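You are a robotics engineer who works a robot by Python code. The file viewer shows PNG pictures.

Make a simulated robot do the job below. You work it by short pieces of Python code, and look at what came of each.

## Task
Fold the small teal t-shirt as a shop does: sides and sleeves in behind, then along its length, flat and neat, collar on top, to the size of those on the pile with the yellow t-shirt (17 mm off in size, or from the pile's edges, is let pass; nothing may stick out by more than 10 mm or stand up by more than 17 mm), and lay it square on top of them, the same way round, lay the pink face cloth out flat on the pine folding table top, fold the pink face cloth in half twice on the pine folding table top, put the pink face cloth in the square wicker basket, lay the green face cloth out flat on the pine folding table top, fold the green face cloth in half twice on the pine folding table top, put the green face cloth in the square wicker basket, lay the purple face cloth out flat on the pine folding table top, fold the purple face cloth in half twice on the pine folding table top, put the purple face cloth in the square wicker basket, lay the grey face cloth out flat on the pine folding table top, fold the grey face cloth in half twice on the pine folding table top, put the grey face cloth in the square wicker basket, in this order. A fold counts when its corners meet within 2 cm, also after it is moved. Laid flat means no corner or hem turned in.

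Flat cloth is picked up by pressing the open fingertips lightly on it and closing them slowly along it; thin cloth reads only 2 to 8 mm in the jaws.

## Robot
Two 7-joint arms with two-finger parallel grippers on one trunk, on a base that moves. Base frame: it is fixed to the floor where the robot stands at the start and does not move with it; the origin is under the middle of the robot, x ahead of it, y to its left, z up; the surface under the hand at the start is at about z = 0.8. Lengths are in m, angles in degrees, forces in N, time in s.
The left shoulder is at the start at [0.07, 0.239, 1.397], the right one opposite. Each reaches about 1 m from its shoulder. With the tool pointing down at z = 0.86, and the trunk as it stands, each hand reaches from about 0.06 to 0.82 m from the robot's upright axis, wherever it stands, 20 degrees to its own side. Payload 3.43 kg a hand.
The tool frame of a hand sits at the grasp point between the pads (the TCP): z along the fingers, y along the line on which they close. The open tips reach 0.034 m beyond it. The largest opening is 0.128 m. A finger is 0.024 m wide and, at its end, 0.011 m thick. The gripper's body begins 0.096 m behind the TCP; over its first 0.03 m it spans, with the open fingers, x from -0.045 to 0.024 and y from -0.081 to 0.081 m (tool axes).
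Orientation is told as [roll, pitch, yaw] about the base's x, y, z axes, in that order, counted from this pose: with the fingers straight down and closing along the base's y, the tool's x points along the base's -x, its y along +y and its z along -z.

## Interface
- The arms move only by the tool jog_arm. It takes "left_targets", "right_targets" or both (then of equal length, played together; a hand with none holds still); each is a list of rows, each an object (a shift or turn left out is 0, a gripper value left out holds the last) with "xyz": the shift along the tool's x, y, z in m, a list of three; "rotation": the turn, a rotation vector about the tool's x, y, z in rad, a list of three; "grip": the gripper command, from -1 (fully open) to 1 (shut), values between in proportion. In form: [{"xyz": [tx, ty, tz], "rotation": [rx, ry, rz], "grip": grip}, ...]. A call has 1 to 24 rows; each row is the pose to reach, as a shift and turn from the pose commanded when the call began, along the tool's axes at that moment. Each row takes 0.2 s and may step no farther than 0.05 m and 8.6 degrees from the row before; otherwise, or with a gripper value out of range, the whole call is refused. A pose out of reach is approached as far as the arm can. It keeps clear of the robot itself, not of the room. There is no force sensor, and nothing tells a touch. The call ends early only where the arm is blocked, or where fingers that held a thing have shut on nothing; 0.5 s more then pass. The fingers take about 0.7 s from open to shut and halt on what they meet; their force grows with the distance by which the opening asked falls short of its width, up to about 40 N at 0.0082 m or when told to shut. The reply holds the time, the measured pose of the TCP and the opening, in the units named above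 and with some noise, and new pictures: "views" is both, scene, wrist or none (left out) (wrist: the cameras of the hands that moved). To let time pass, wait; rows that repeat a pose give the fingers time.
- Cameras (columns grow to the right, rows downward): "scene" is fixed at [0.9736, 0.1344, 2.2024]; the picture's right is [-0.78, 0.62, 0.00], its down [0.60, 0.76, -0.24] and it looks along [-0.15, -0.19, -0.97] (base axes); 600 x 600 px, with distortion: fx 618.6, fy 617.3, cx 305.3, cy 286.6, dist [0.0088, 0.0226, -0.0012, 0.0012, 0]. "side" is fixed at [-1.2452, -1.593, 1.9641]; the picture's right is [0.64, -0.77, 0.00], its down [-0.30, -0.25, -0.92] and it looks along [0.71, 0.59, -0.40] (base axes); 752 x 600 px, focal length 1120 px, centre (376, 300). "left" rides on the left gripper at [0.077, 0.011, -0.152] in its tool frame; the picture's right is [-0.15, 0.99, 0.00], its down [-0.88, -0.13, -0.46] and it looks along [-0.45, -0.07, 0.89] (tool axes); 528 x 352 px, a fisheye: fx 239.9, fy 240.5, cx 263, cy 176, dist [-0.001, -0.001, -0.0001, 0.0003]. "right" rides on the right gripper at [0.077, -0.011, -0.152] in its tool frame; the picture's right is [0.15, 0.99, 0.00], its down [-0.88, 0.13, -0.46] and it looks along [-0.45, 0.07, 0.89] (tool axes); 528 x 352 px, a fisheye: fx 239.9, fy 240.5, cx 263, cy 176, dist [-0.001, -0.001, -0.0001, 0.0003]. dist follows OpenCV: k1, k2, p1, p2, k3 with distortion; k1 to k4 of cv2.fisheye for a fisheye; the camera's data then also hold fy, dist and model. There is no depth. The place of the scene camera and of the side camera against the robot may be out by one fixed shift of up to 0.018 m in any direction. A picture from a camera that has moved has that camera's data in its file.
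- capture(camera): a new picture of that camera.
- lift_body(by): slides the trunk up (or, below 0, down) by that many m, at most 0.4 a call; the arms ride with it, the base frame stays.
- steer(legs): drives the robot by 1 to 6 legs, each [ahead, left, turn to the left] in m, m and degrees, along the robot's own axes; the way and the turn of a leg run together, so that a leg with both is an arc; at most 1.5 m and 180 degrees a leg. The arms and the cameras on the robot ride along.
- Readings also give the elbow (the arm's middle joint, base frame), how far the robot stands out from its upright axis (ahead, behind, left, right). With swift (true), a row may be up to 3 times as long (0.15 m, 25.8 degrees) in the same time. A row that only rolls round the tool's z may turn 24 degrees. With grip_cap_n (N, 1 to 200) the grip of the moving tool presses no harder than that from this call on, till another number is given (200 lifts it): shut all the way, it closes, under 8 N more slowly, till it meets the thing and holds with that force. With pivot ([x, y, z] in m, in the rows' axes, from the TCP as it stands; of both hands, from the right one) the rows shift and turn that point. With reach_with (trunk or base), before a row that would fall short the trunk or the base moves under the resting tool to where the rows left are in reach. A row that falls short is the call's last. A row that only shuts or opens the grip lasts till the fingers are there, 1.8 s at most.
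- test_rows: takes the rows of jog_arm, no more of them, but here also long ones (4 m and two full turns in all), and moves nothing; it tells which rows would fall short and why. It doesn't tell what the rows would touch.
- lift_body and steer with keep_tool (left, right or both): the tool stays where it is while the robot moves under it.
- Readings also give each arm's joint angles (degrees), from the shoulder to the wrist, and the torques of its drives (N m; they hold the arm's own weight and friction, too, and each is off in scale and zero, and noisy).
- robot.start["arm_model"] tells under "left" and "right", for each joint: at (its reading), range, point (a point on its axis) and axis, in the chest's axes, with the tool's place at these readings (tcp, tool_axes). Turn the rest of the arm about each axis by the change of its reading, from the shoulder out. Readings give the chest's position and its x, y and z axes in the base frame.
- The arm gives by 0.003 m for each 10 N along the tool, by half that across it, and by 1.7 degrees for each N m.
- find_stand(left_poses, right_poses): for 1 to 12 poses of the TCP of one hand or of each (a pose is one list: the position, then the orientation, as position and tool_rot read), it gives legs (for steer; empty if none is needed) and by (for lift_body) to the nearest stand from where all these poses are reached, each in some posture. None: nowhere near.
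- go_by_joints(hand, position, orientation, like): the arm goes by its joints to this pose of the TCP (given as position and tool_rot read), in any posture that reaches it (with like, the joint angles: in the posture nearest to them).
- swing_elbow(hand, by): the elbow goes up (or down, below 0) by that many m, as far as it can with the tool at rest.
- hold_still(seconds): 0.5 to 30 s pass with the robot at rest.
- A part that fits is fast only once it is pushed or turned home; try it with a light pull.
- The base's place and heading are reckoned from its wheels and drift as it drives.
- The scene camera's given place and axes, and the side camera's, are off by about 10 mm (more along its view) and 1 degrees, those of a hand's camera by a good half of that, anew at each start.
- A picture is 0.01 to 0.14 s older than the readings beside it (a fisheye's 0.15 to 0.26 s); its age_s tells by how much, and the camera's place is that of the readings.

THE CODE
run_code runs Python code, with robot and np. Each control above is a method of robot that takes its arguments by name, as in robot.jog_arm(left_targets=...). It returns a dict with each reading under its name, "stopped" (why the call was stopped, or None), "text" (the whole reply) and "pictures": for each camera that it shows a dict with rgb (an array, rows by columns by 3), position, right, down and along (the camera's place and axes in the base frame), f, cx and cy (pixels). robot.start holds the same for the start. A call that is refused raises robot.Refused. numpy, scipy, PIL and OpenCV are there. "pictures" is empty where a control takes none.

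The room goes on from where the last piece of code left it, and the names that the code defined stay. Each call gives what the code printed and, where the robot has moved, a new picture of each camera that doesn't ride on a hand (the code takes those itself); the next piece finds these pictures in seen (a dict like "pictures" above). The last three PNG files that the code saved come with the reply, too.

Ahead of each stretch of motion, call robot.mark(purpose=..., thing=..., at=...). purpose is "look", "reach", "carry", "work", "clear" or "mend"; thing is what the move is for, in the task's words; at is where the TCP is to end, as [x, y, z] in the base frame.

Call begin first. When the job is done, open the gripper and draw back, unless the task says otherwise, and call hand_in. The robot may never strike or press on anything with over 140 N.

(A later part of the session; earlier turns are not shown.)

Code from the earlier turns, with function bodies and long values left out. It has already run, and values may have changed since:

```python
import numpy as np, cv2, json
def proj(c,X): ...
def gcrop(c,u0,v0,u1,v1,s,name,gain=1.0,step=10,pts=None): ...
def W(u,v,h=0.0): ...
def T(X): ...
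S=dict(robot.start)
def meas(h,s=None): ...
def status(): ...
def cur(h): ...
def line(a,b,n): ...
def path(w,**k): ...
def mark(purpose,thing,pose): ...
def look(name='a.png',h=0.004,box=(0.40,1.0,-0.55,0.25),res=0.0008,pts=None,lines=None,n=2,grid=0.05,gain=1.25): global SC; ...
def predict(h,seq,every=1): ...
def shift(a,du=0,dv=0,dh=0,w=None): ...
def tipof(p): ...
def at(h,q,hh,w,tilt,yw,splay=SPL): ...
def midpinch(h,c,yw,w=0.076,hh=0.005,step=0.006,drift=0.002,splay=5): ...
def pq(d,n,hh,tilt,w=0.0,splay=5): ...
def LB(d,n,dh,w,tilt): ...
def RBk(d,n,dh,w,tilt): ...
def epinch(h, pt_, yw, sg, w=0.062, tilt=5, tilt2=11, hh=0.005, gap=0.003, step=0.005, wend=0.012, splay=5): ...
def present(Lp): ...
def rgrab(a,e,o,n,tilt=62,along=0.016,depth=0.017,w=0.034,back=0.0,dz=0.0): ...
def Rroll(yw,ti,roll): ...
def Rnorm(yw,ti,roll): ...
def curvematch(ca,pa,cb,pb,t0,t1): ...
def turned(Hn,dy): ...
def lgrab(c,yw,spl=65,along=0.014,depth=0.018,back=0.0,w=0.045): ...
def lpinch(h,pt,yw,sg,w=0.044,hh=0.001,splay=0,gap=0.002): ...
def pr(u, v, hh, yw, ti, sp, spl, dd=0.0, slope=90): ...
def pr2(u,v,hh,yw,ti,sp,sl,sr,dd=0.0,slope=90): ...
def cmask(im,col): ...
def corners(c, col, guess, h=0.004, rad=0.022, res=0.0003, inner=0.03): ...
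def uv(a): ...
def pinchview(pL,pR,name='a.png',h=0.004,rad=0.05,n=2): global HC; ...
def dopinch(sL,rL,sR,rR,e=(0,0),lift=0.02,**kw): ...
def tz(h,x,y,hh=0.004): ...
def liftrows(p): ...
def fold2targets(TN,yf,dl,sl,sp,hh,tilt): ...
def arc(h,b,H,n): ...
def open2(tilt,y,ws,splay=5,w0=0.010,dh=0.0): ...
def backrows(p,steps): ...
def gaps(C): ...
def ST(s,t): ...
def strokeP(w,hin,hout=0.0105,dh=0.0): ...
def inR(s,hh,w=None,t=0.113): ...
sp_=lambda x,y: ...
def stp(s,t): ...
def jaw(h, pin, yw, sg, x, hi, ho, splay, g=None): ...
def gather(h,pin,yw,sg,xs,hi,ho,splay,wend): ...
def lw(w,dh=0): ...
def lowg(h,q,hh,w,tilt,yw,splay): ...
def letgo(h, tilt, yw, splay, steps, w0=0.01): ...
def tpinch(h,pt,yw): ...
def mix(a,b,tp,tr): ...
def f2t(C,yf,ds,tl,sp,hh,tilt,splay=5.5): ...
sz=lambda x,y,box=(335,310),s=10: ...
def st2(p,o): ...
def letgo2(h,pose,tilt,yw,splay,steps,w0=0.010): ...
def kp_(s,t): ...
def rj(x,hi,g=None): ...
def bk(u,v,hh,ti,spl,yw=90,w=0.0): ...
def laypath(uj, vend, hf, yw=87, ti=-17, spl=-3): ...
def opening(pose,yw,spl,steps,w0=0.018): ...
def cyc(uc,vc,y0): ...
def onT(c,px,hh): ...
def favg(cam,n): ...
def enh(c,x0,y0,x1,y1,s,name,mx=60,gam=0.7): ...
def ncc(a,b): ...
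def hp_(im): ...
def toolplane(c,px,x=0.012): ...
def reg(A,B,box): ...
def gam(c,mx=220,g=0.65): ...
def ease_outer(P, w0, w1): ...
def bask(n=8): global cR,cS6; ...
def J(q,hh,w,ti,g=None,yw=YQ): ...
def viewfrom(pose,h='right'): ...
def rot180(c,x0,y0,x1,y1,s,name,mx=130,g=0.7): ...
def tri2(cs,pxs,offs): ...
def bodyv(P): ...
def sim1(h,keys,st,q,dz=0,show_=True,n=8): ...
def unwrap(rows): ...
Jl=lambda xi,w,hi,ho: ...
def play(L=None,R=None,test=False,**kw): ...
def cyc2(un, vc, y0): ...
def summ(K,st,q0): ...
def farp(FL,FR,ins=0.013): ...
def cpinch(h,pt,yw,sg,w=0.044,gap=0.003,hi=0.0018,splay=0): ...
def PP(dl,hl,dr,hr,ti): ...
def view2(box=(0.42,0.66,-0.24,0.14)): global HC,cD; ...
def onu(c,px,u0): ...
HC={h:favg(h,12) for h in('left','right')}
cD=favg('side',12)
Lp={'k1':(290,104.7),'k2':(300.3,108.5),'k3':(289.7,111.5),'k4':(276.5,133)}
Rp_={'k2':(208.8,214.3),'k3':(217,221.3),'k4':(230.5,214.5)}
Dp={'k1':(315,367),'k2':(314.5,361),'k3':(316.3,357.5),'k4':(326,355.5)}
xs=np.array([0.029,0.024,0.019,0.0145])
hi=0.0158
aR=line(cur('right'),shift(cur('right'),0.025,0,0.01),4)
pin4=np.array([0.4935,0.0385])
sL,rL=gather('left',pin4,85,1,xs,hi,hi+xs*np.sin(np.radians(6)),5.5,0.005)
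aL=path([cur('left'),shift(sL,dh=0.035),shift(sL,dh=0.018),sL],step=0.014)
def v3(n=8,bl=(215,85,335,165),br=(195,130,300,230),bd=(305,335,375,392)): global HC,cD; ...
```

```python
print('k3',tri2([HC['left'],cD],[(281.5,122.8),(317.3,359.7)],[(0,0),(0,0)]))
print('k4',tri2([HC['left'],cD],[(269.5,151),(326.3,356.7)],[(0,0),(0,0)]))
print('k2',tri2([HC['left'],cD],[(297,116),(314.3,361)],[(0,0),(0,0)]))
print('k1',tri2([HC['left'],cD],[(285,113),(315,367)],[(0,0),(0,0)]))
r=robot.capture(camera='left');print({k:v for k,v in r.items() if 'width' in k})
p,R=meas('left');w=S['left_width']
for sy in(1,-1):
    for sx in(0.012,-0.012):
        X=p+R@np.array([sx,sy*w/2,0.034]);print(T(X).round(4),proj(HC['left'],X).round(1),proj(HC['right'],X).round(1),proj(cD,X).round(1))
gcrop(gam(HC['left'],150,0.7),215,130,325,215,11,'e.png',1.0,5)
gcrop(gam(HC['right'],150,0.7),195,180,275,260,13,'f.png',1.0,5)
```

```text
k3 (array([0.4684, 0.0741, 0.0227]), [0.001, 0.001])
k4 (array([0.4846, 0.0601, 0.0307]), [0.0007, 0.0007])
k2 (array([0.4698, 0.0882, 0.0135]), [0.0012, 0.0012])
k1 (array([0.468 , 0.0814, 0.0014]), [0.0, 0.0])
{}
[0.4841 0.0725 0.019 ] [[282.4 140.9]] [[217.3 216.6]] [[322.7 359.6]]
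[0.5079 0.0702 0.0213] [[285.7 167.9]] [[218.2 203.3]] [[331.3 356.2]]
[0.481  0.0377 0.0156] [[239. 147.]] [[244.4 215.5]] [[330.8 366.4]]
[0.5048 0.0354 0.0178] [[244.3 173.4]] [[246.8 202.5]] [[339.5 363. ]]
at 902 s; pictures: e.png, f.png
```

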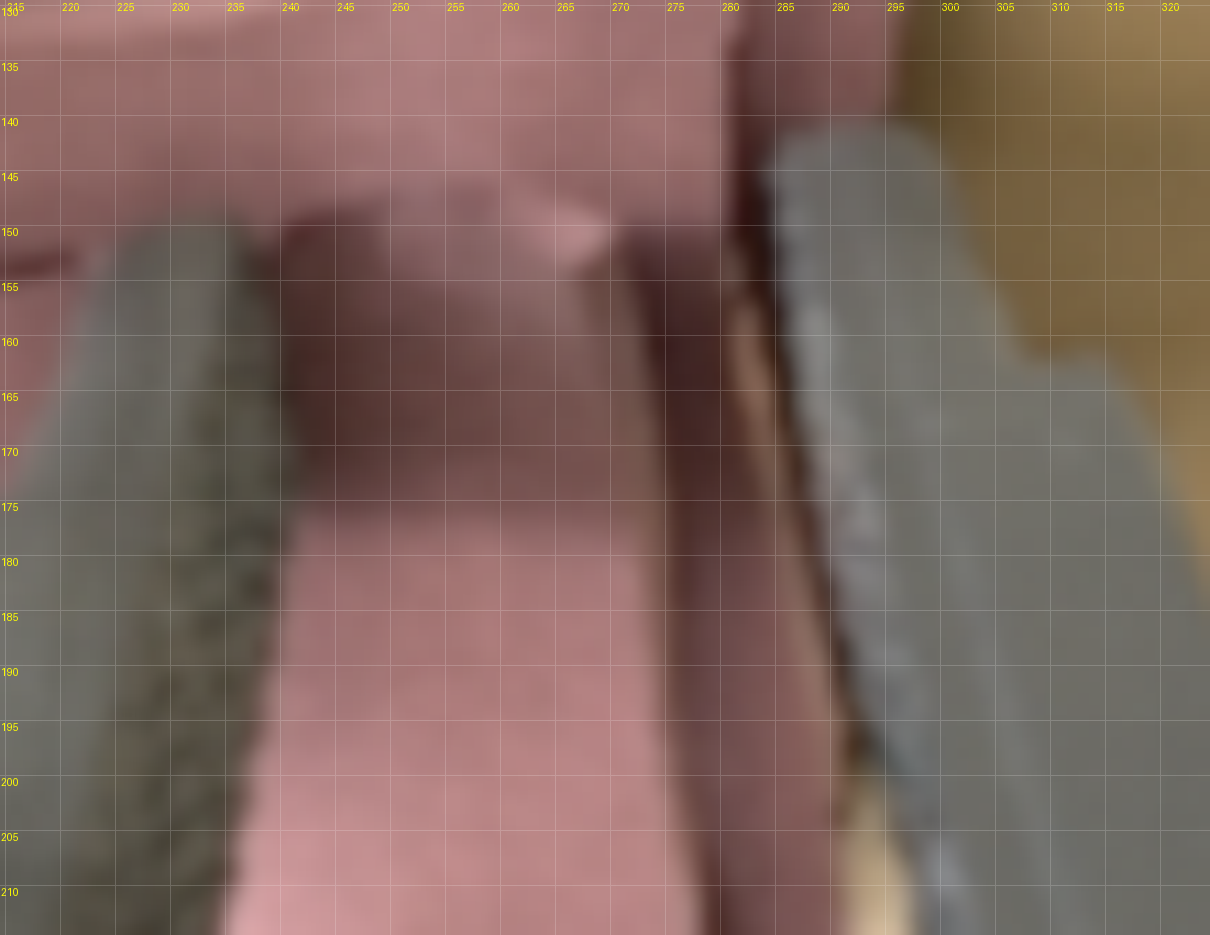

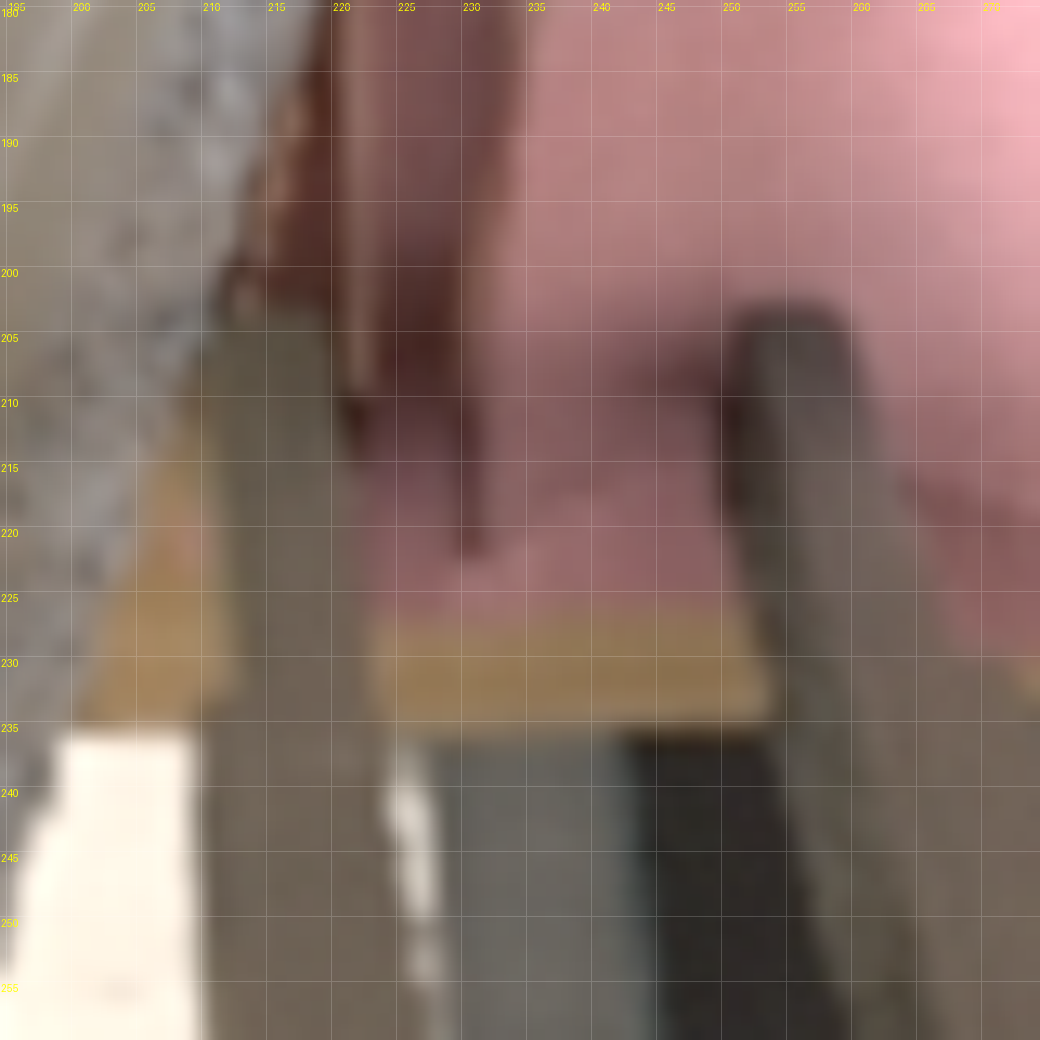

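```python
xs=np.array([0.027,0.0225,0.018,0.014]);pin4=np.array([0.4945,0.0385])
sL,rL=gather('left',pin4,85,1,xs,hi,hi+xs*np.sin(np.radians(6)),5.5,0.005)
c=cur('left')
seq=[shift(c,dv=0.001,dh=0.006,w=0.036),shift(c,dv=0.001,dh=0.012,w=0.036),shift(sL,dh=0.014),shift(sL,dh=0.014),shift(sL,dh=0.008),shift(sL,dh=0.002),sL]
mark('mend','pink face cloth',sL);r=play(seq,None,grip_cap_n=30);status();v3(bl=(215,100,325,190),br=(195,170,285,250))
```

```text
left tcp [0.4918 0.0502 0.0523] err [-0.3  1.5  1.4] ori [-5.5  5.3 -6. ] w 0.0267 elbow [0.38 0.35 0.3 ] q [40, 27, -81, 112, 37, -96, 74]
right tcp [0.6016 0.0428 0.1125] err [-1.4 -1.5 -0.3] ori [174.1  -8.6   6.3] w 0.0565 elbow [ 0.54 -0.22  0.49] q [77, -6, -114, 69, 90, -74, -97]
t 904.1 stopped None chest z 1.396
at 904 s; pictures: scene, side, e.png, f.png, d.png
```

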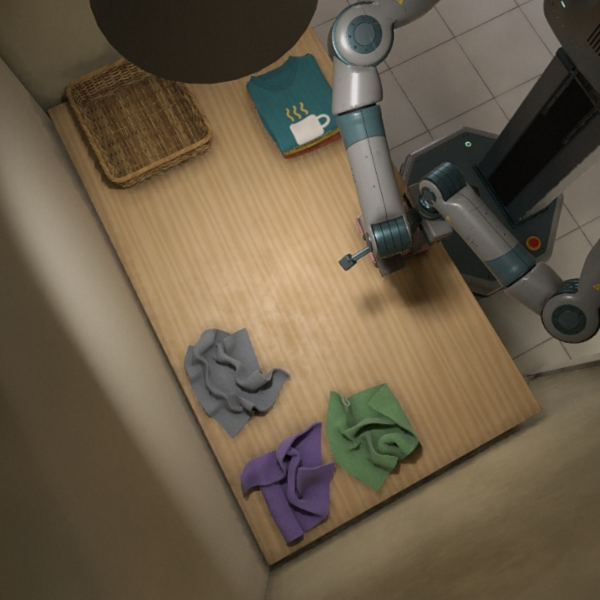

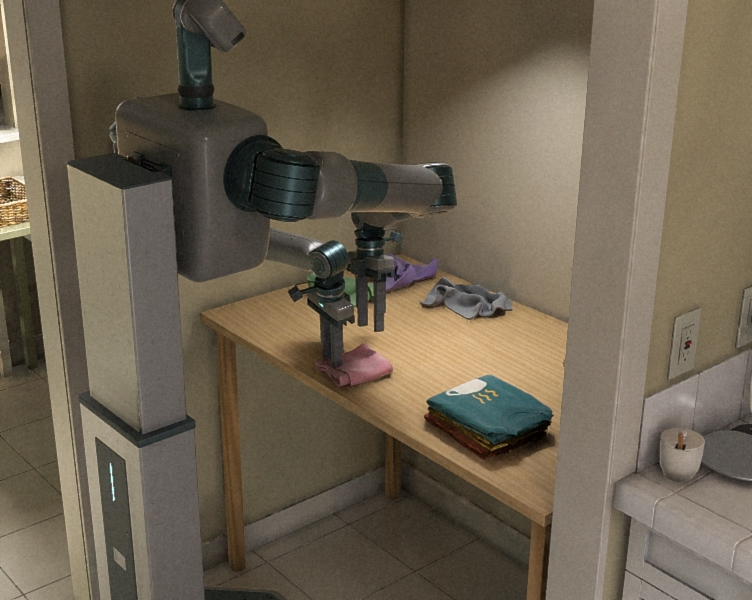

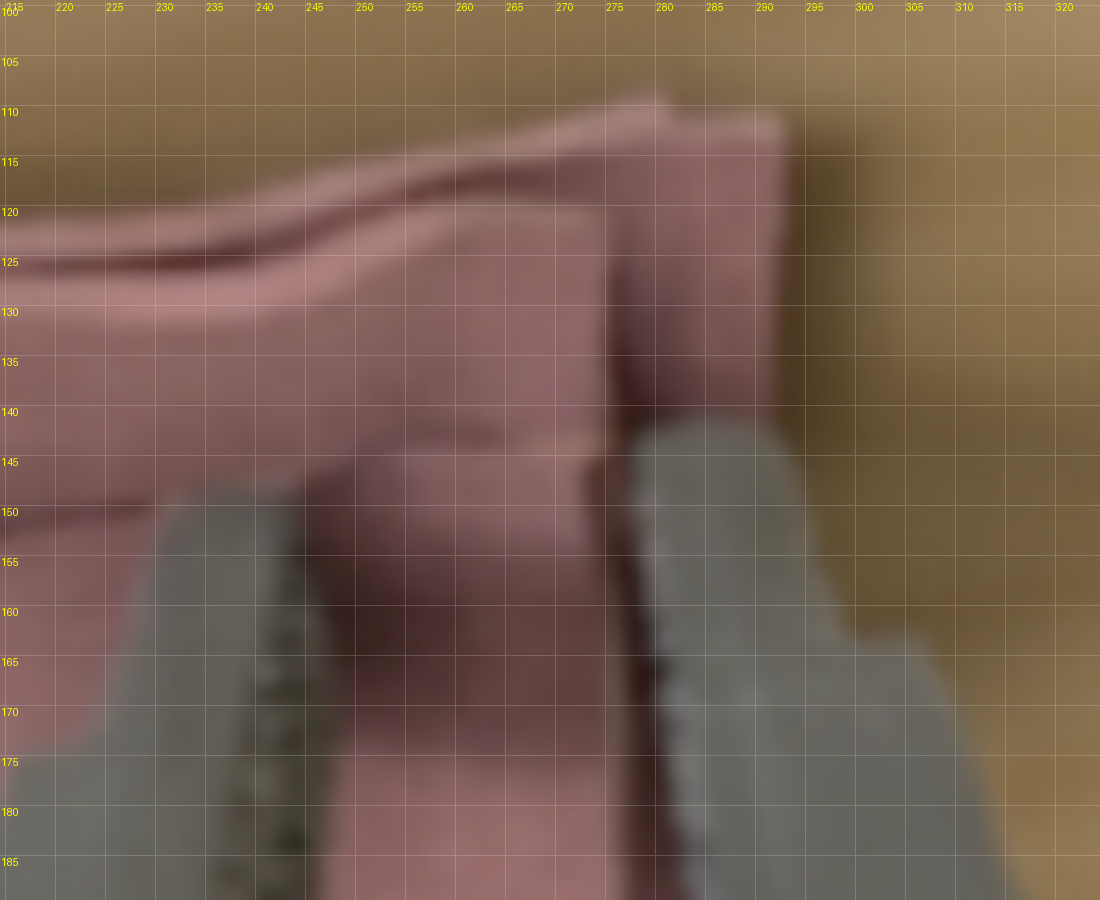

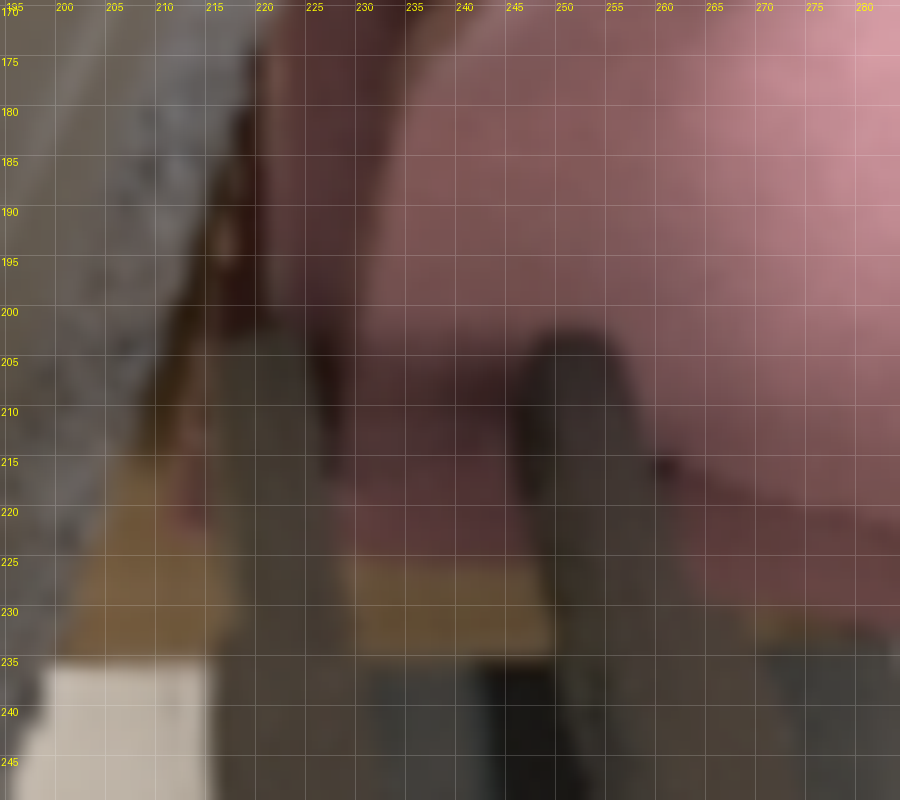

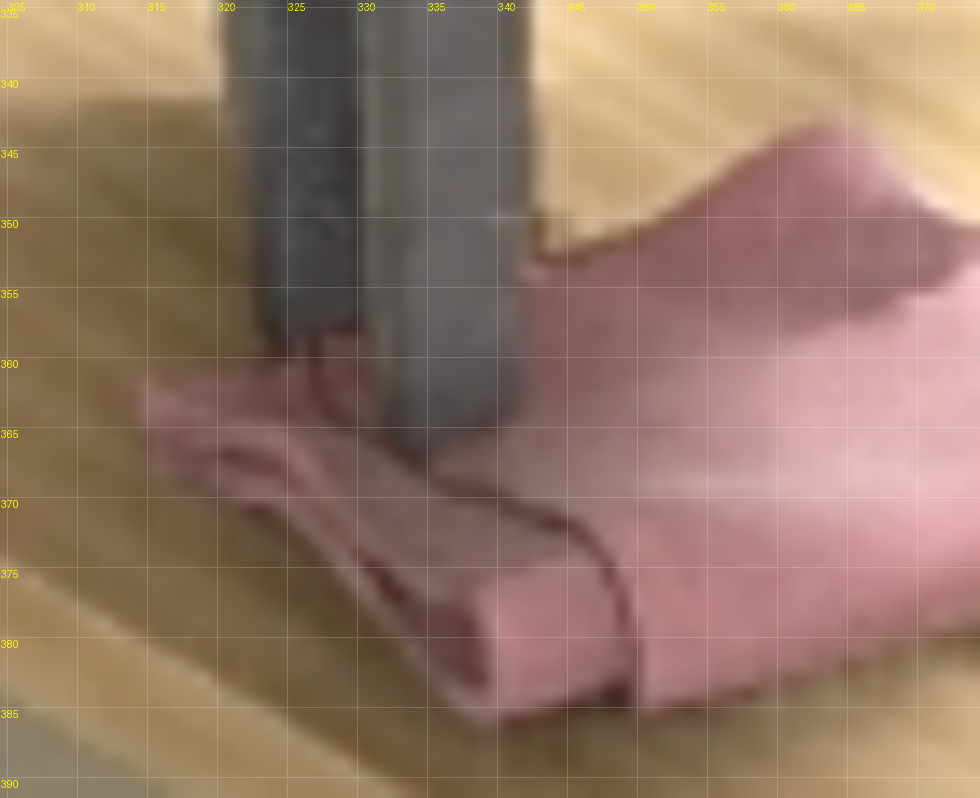

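```python
seq=rL+[rL[-1],shift(rL[-1],dh=0.003),shift(rL[-1],-0.001,0.002,0.008)]
mark('mend','pink face cloth',seq[-1]);r=play(seq,None,grip_cap_n=12);status();v3(bl=(215,95,335,185),br=(195,170,285,250))
```

```text
left tcp [0.4899 0.0416 0.0577] err [-0.3  1.9 -0. ] ori [-5.6  5.4 -5.8] w 0.0046 elbow [0.38 0.35 0.3 ] q [41, 26, -80, 112, 37, -97, 74]
right tcp [0.6015 0.0429 0.1125] err [-1.4 -1.4 -0.3] ori [174.1  -8.6   6.3] w 0.0565 elbow [ 0.54 -0.22  0.49] q [78, -6, -114, 69, 90, -74, -97]
t 906.2 stopped None chest z 1.3959
at 906 s; pictures: scene, side, e.png, f.png, d.png
```

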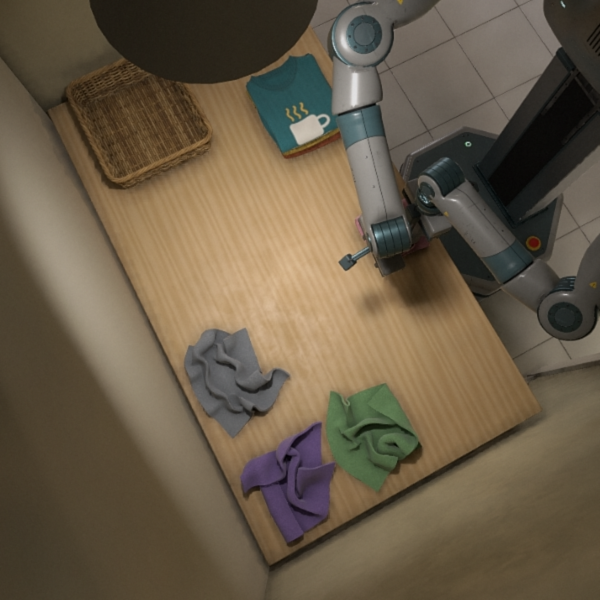

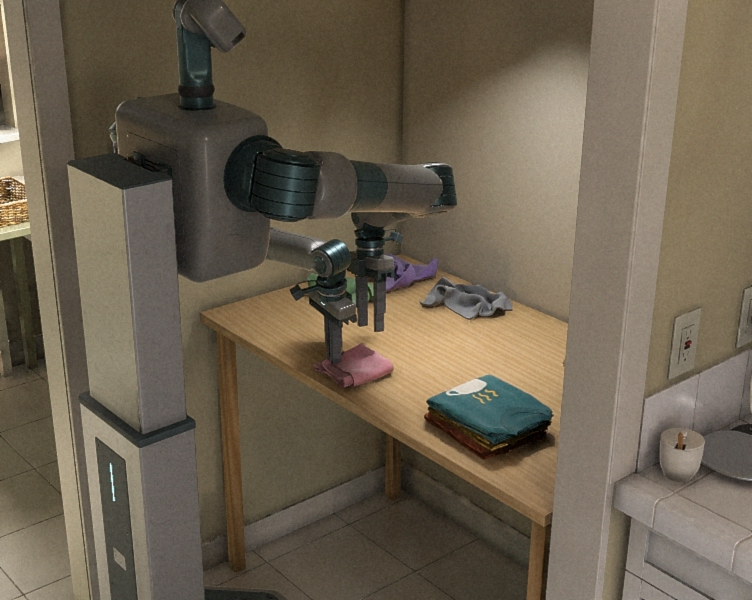

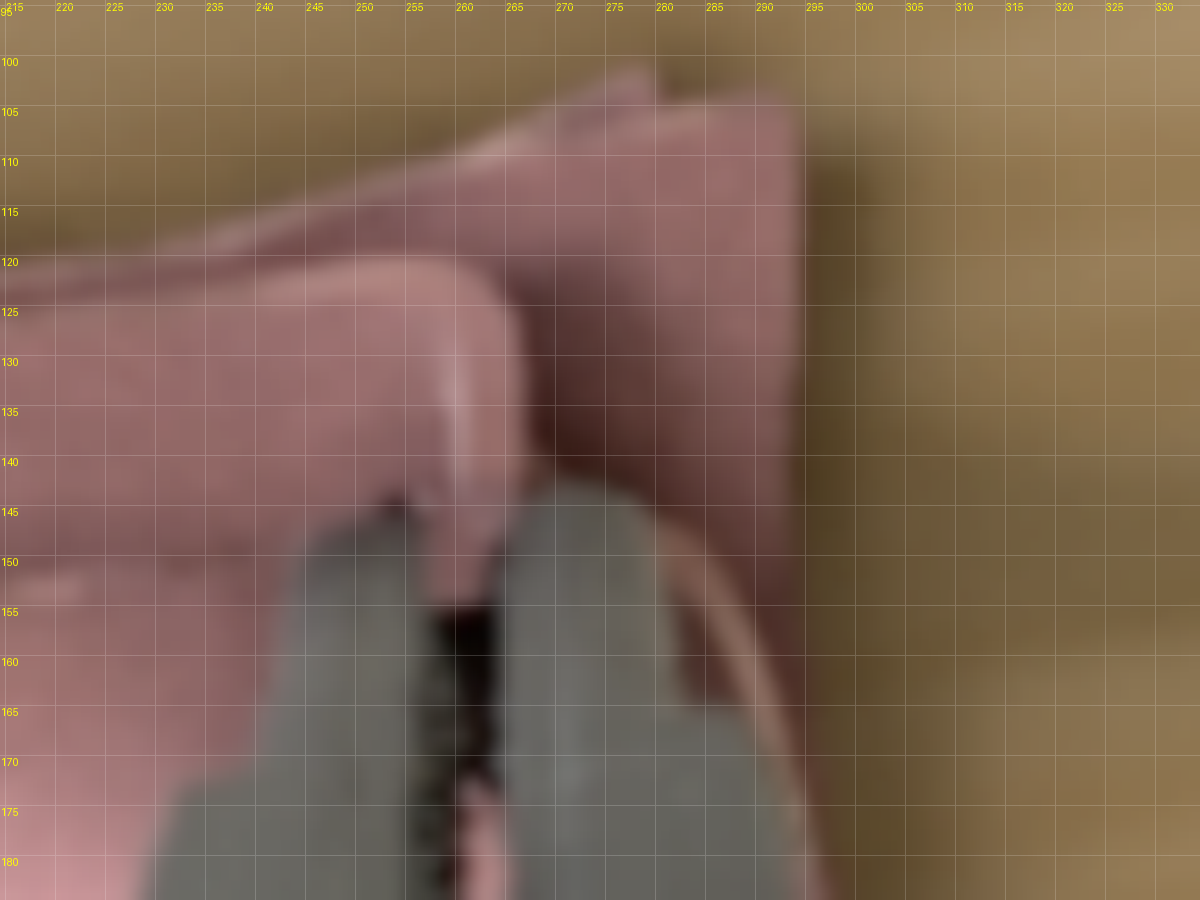

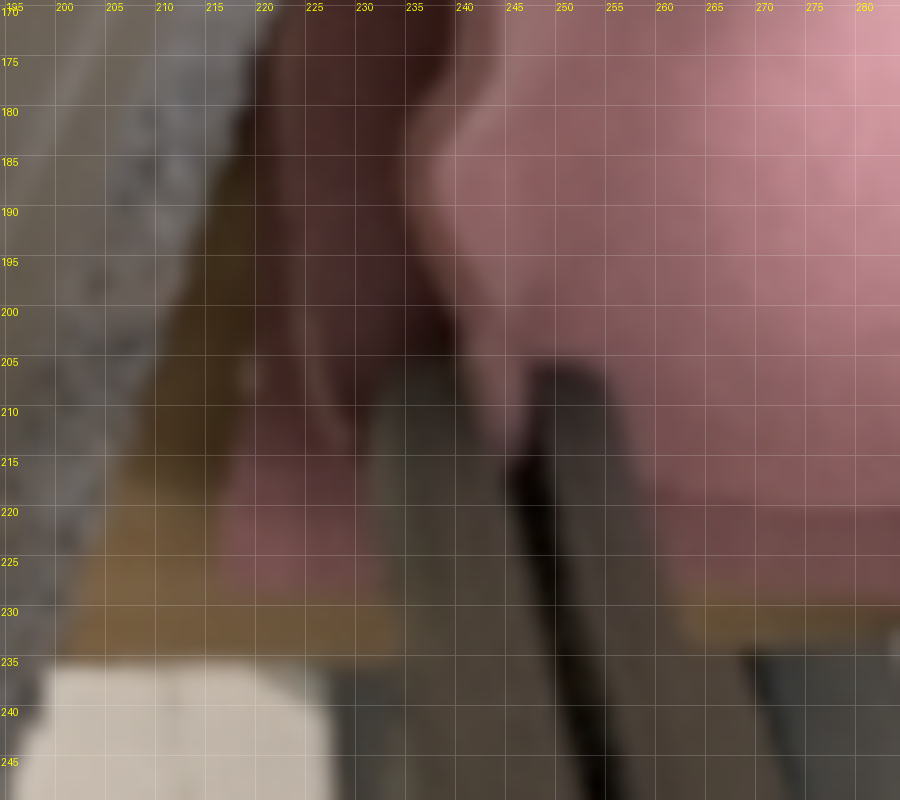

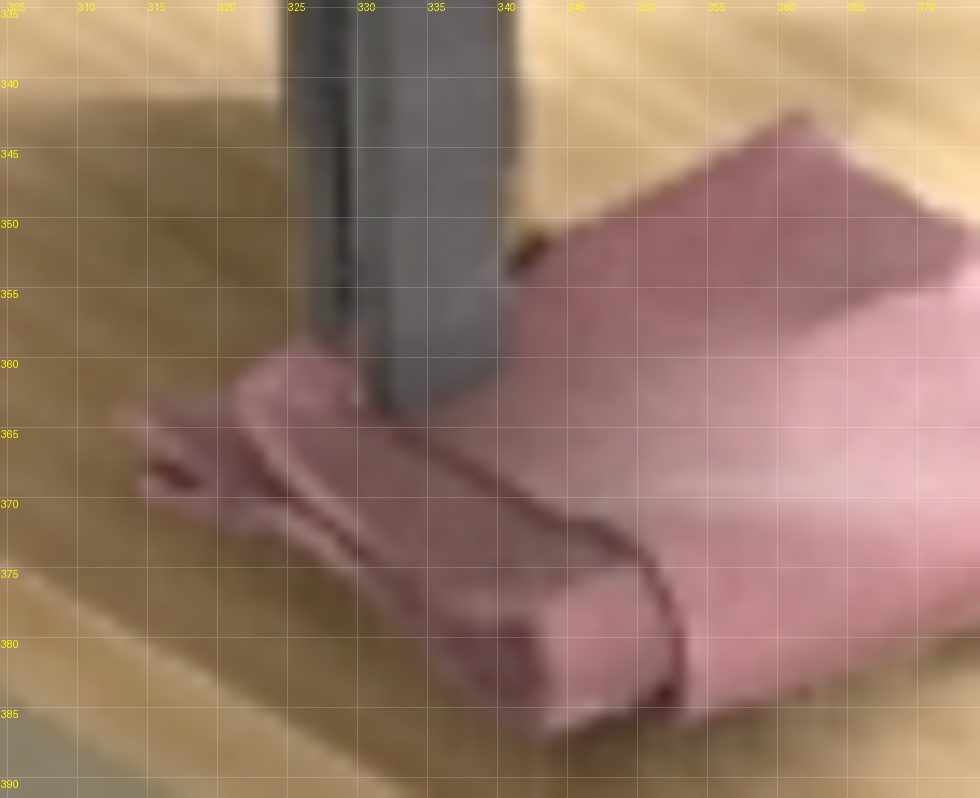

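```python
k2=tri2([HC['left'],cD],[(293.8,104),(312.8,363.7)],[(0,0),(0,0)]);k1=tri2([HC['left'],cD],[(279.8,101),(314.5,369.5)],[(0,0),(0,0)]);print(k1,k2)
print(tri2([HC['left'],HC['right']],[(293.8,104),(216,228.5)],[(0,0),(0,0)]))
print(tri2([HC['left'],cD],[(259,121),(321.7,363)],[(0,0),(0,0)]),tri2([HC['left'],cD],[(264,141),(326,358.7)],[(0,0),(0,0)]))
p,R=meas('left');w=S['left_width']
for sy in(1,-1):
    for sx in(0.012,-0.012):
        X=p+R@np.array([sx,sy*w/2,0.034]);print(T(X).round(4),proj(HC['left'],X).round(1),proj(HC['right'],X).round(1),proj(cD,X).round(1))
for z in(0.034,0.024,0.014,0.004): print(z,proj(HC['left'],p+R@np.array([0.012,0,z])).round(1))
gcrop(gam(HC['left'],200,0.7),130,85,330,260,6,'e.png',1.0,10)
gcrop(gam(HC['right'],240,0.9),200,100,370,250,7,'f.png',1.0,10)
```

```text
(array([0.4574, 0.0702, 0.0025]), [0.0005, 0.0005]) (array([0.4596, 0.0794, 0.0133]), [0.0006, 0.0006])
(array([0.4584, 0.0775, 0.0155]), [0.0017, 0.0017])
(array([0.4621, 0.0487, 0.0258]), [0.0008, 0.0008]) (array([0.4754, 0.0487, 0.0329]), [0.0002, 0.0002])
[0.4816 0.0482 0.0232] [[263.8 143.4]] [[236.8 219.6]] [[328.2 361.9]]
[0.5054 0.0459 0.0253] [[268.  170.2]] [[238.9 206.4]] [[336.9 358.5]]
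[0.4812 0.0437 0.0227] [[258.1 144.2]] [[240.4 219.4]] [[329.3 362.8]]
[0.5049 0.0413 0.0249] [[262.5 170.9]] [[242.7 206.2]] [[338.  359.4]]
0.034 [[260.9 143.8]]
0.024 [[260.8 148.3]]
0.014 [[260.6 153.3]]
0.004 [[260.4 158.8]]
at 906 s; pictures: e.png, f.png
```

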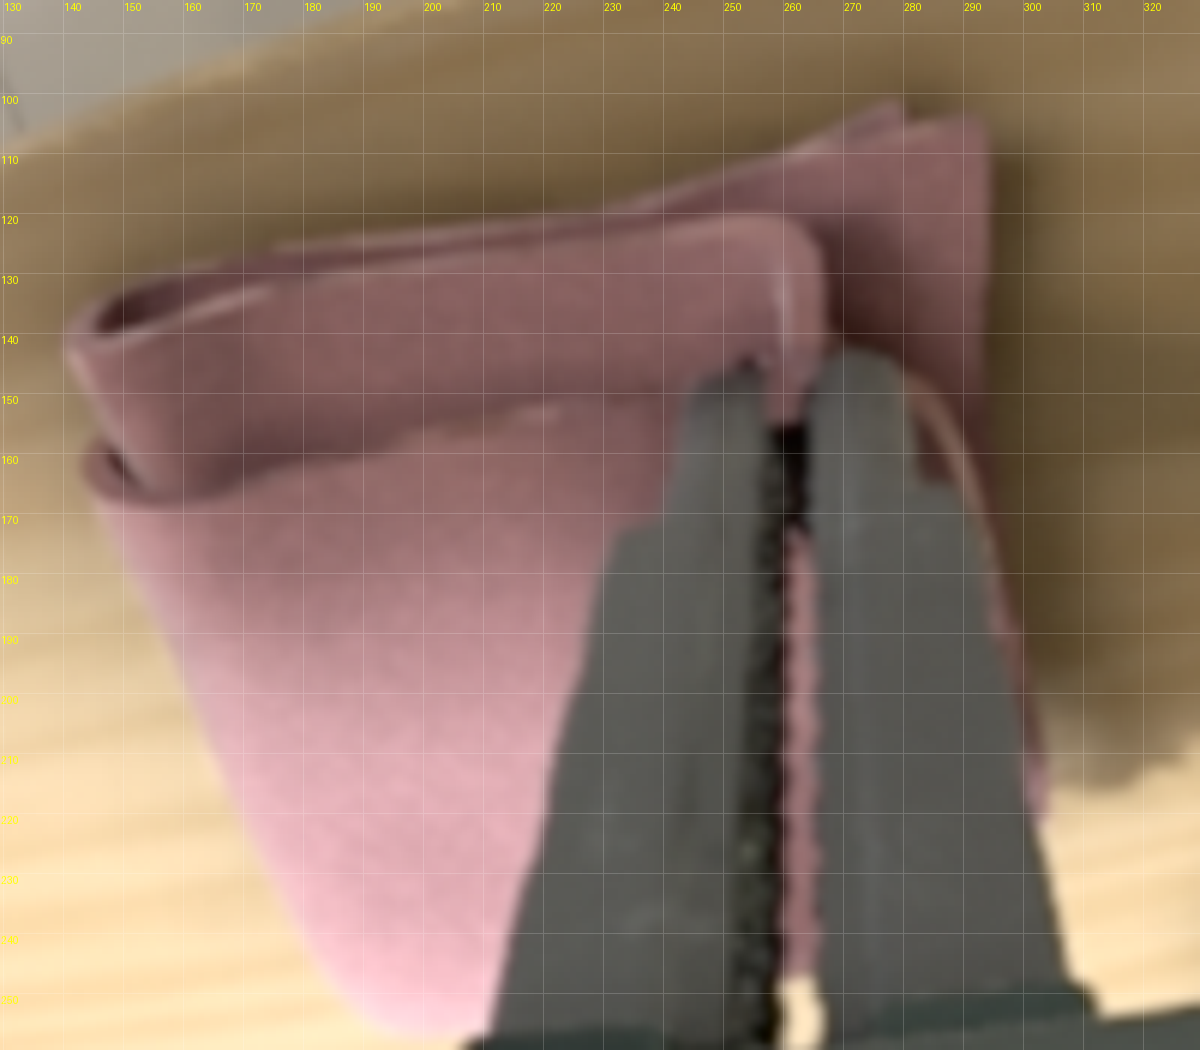

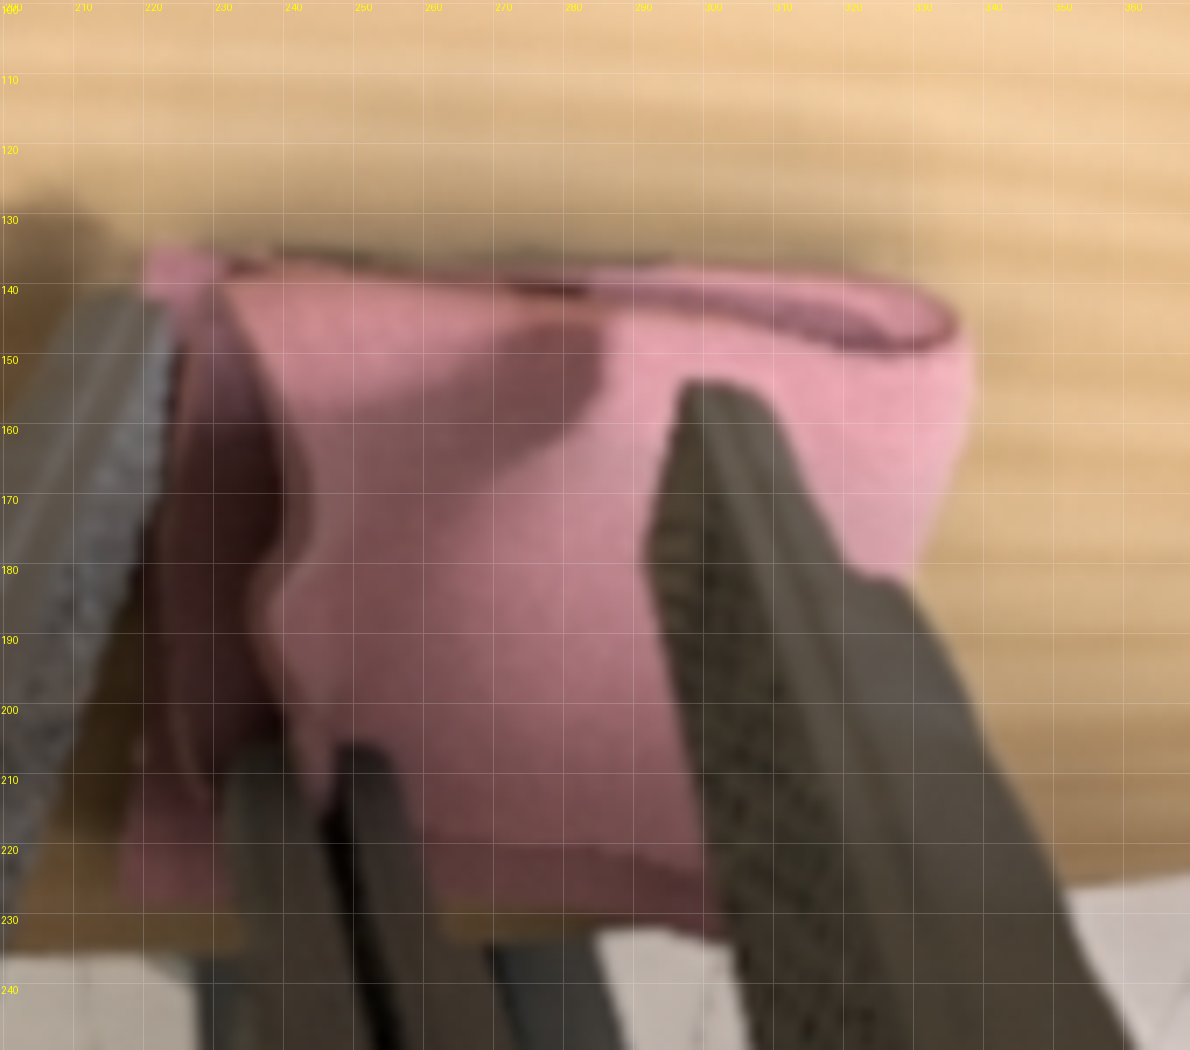

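```python
c=cur('left');seq=[shift(c,-0.002,0.001,0.004),shift(c,-0.007,0.003,0.006),shift(c,-0.012,0.005,0.006),shift(c,-0.015,0.006,0.005)]
mark('mend','pink face cloth',seq[-1]);r=play(seq,None);status();v3(bl=(140,85,330,215),br=(200,110,370,260),bd=(300,335,400,395))
gcrop(gam(HC['left'],200,0.7),130,85,330,215,6,'e.png',1.0,10)
gcrop(gam(HC['right'],240,0.9),200,110,370,260,7,'f.png',1.0,10)
gcrop(gam(cD,200,0.75),300,335,400,395,12,'d.png',1.0,5)
```

```text
left tcp [0.4749 0.0479 0.0633] err [-0.2  2.1  0.6] ori [-5.6  5.3 -5.8] w 0.0046 elbow [0.38 0.36 0.3 ] q [40, 27, -81, 115, 37, -98, 76]
right tcp [0.6016 0.0429 0.1124] err [-1.3 -1.4 -0.4] ori [174.1  -8.6   6.3] w 0.0565 elbow [ 0.53 -0.21  0.49] q [77, -6, -114, 69, 90, -74, -97]
t 907.3 stopped None chest z 1.3967
at 907 s; pictures: scene, side, e.png, f.png, d.png
```

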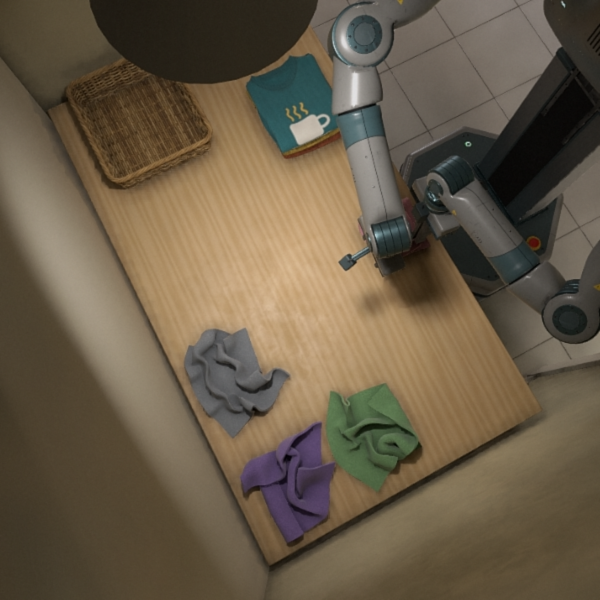

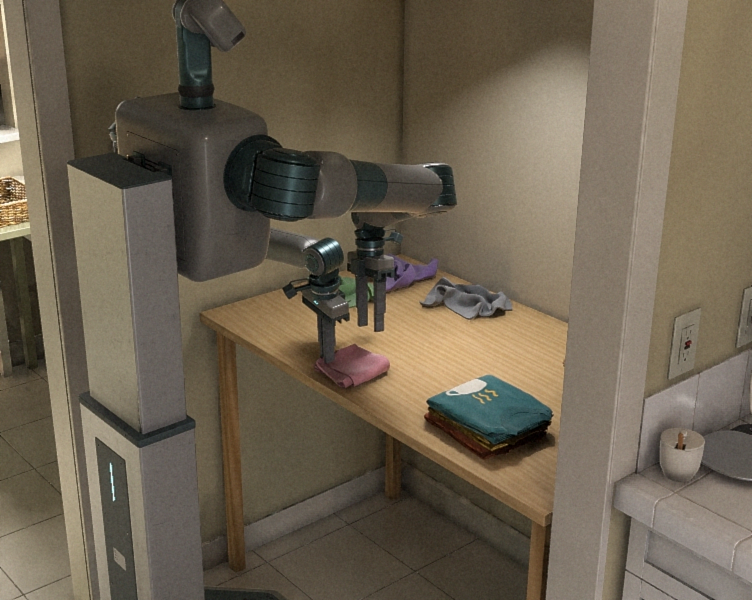

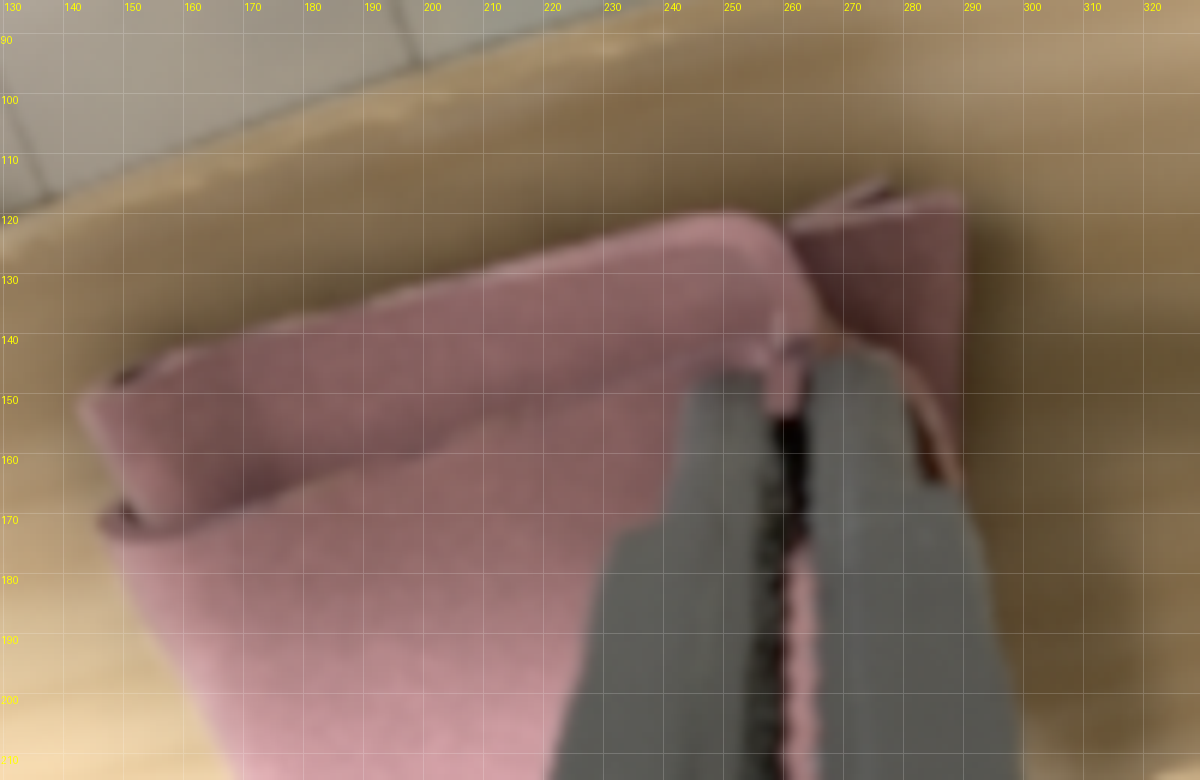

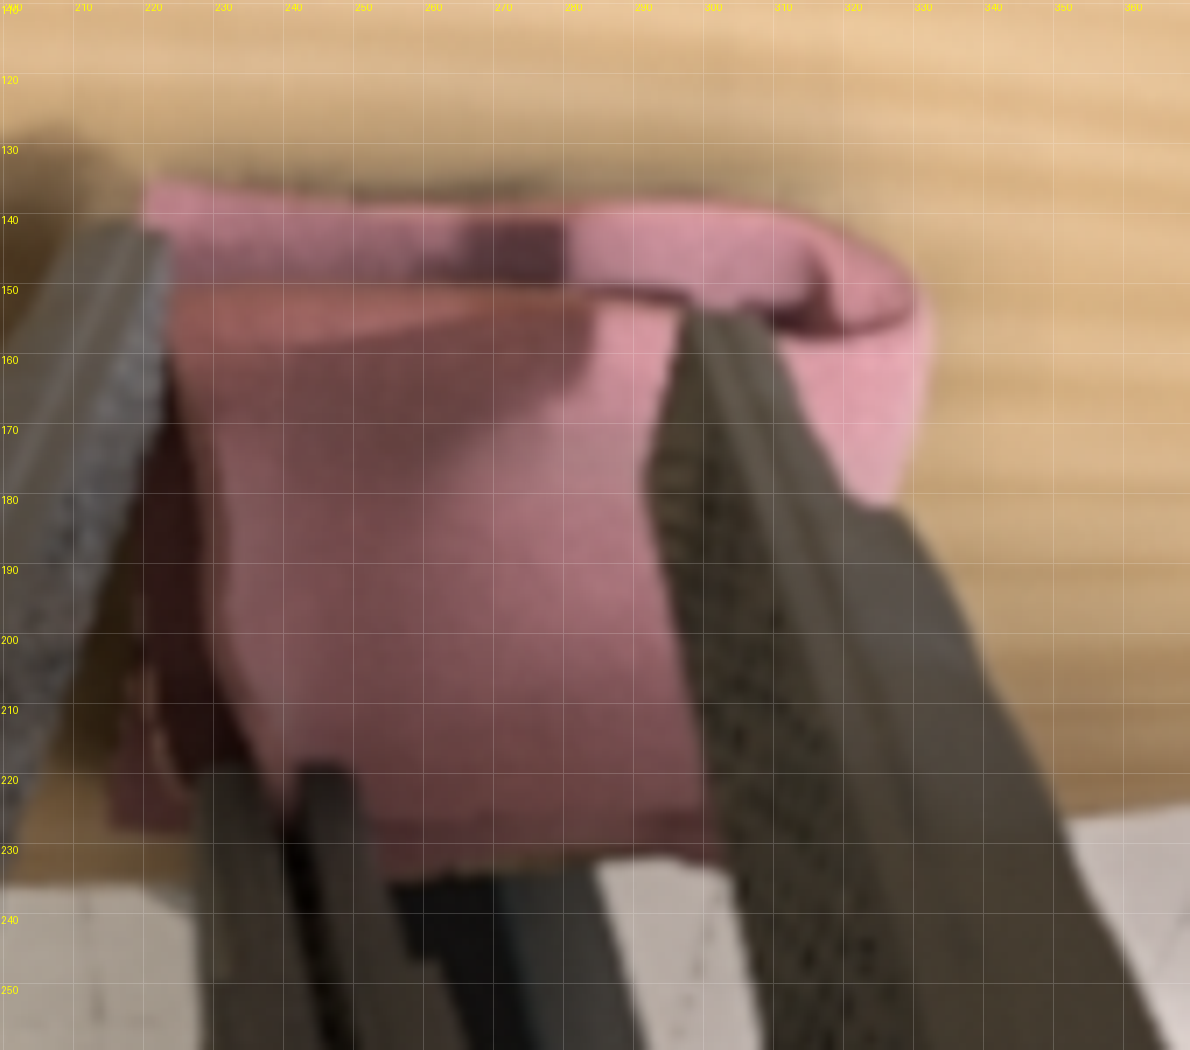

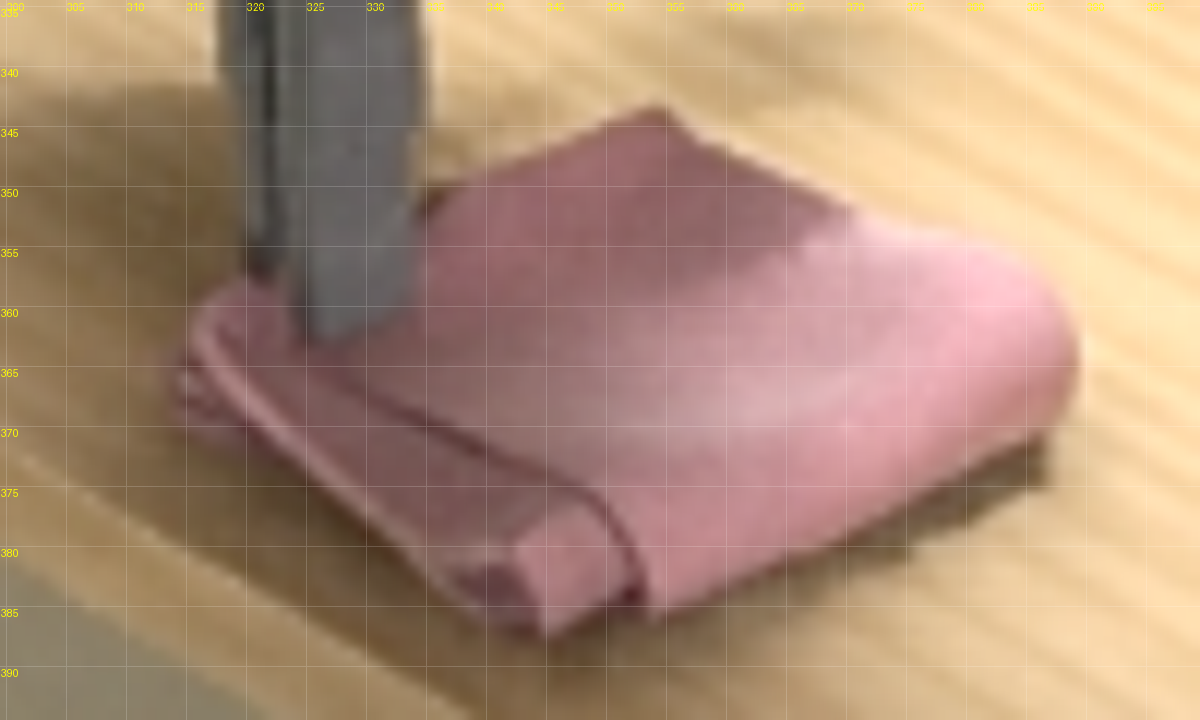

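```python
cR=HC['right']
for nm,px,hh in(('L3 hem prev',(222.5,175),0.024),('L3 hem prev',(222.5,175),0.018),('L3 prev',(225,155),0.022),('L4 hem prev',(239.5,172),0.036),('L4 prev',(234.5,186),0.028),('crease prev',(230,136),0.028),('L2 far corner',(220,136),0.01),('L3 now',(220,185),0.024),('L4 now',(229,185),0.033),('crease now',(223,151),0.03)):
    print(nm,onT(cR,px,hh).round(4))
print('k2',tri2([HC['left'],cD],[(289.8,116),(312.6,364)],[(0,0),(0,0)]),'k1',tri2([HC['left'],cD],[(277.5,114),(314,369.7)],[(0,0),(0,0)]))
print('inner loop',tri2([HC['left'],cD],[(143,152),(344,386)],[(0,0),(0,0)]),'outer',tri2([HC['left'],cD],[(145.5,172),(353.5,384)],[(0,0),(0,0)]))
print('L3 curl',tri2([HC['left'],cD],[(250,120.5),(316,363)],[(0,0),(0,0)]))
look('a.png',h=0.02,box=(0.42,0.66,-0.14,0.14),res=0.0003,n=8,grid=0.02)
```

```text
L3 hem prev [0.5496 0.0641 0.024 ]
L3 hem prev [0.5457 0.0641 0.018 ]
L3 prev [0.573 0.061 0.022]
L4 hem prev [0.5607 0.0466 0.036 ]
L4 prev [0.5375 0.0512 0.028 ]
crease prev [0.5972 0.0561 0.028 ]
L2 far corner [0.5893 0.0661 0.01  ]
L3 now [0.5364 0.0672 0.024 ]
L4 now [0.5426 0.0574 0.033 ]
crease now [0.5819 0.063  0.03  ]
k2 (array([0.4578, 0.0805, 0.0121]), [0.0023, 0.0023]) k1 (array([0.4563, 0.0721, 0.0012]), [0.0014, 0.0014])
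inner loop (array([ 0.4486, -0.0524,  0.0118]), [0.0003, 0.0003]) outer (array([ 0.4688, -0.06  ,  0.0126]), [0.0006, 0.0006])
L3 curl (array([0.4451, 0.0482, 0.0313]), [0.0011, 0.0011])
at 907 s; pictures: a.png
```

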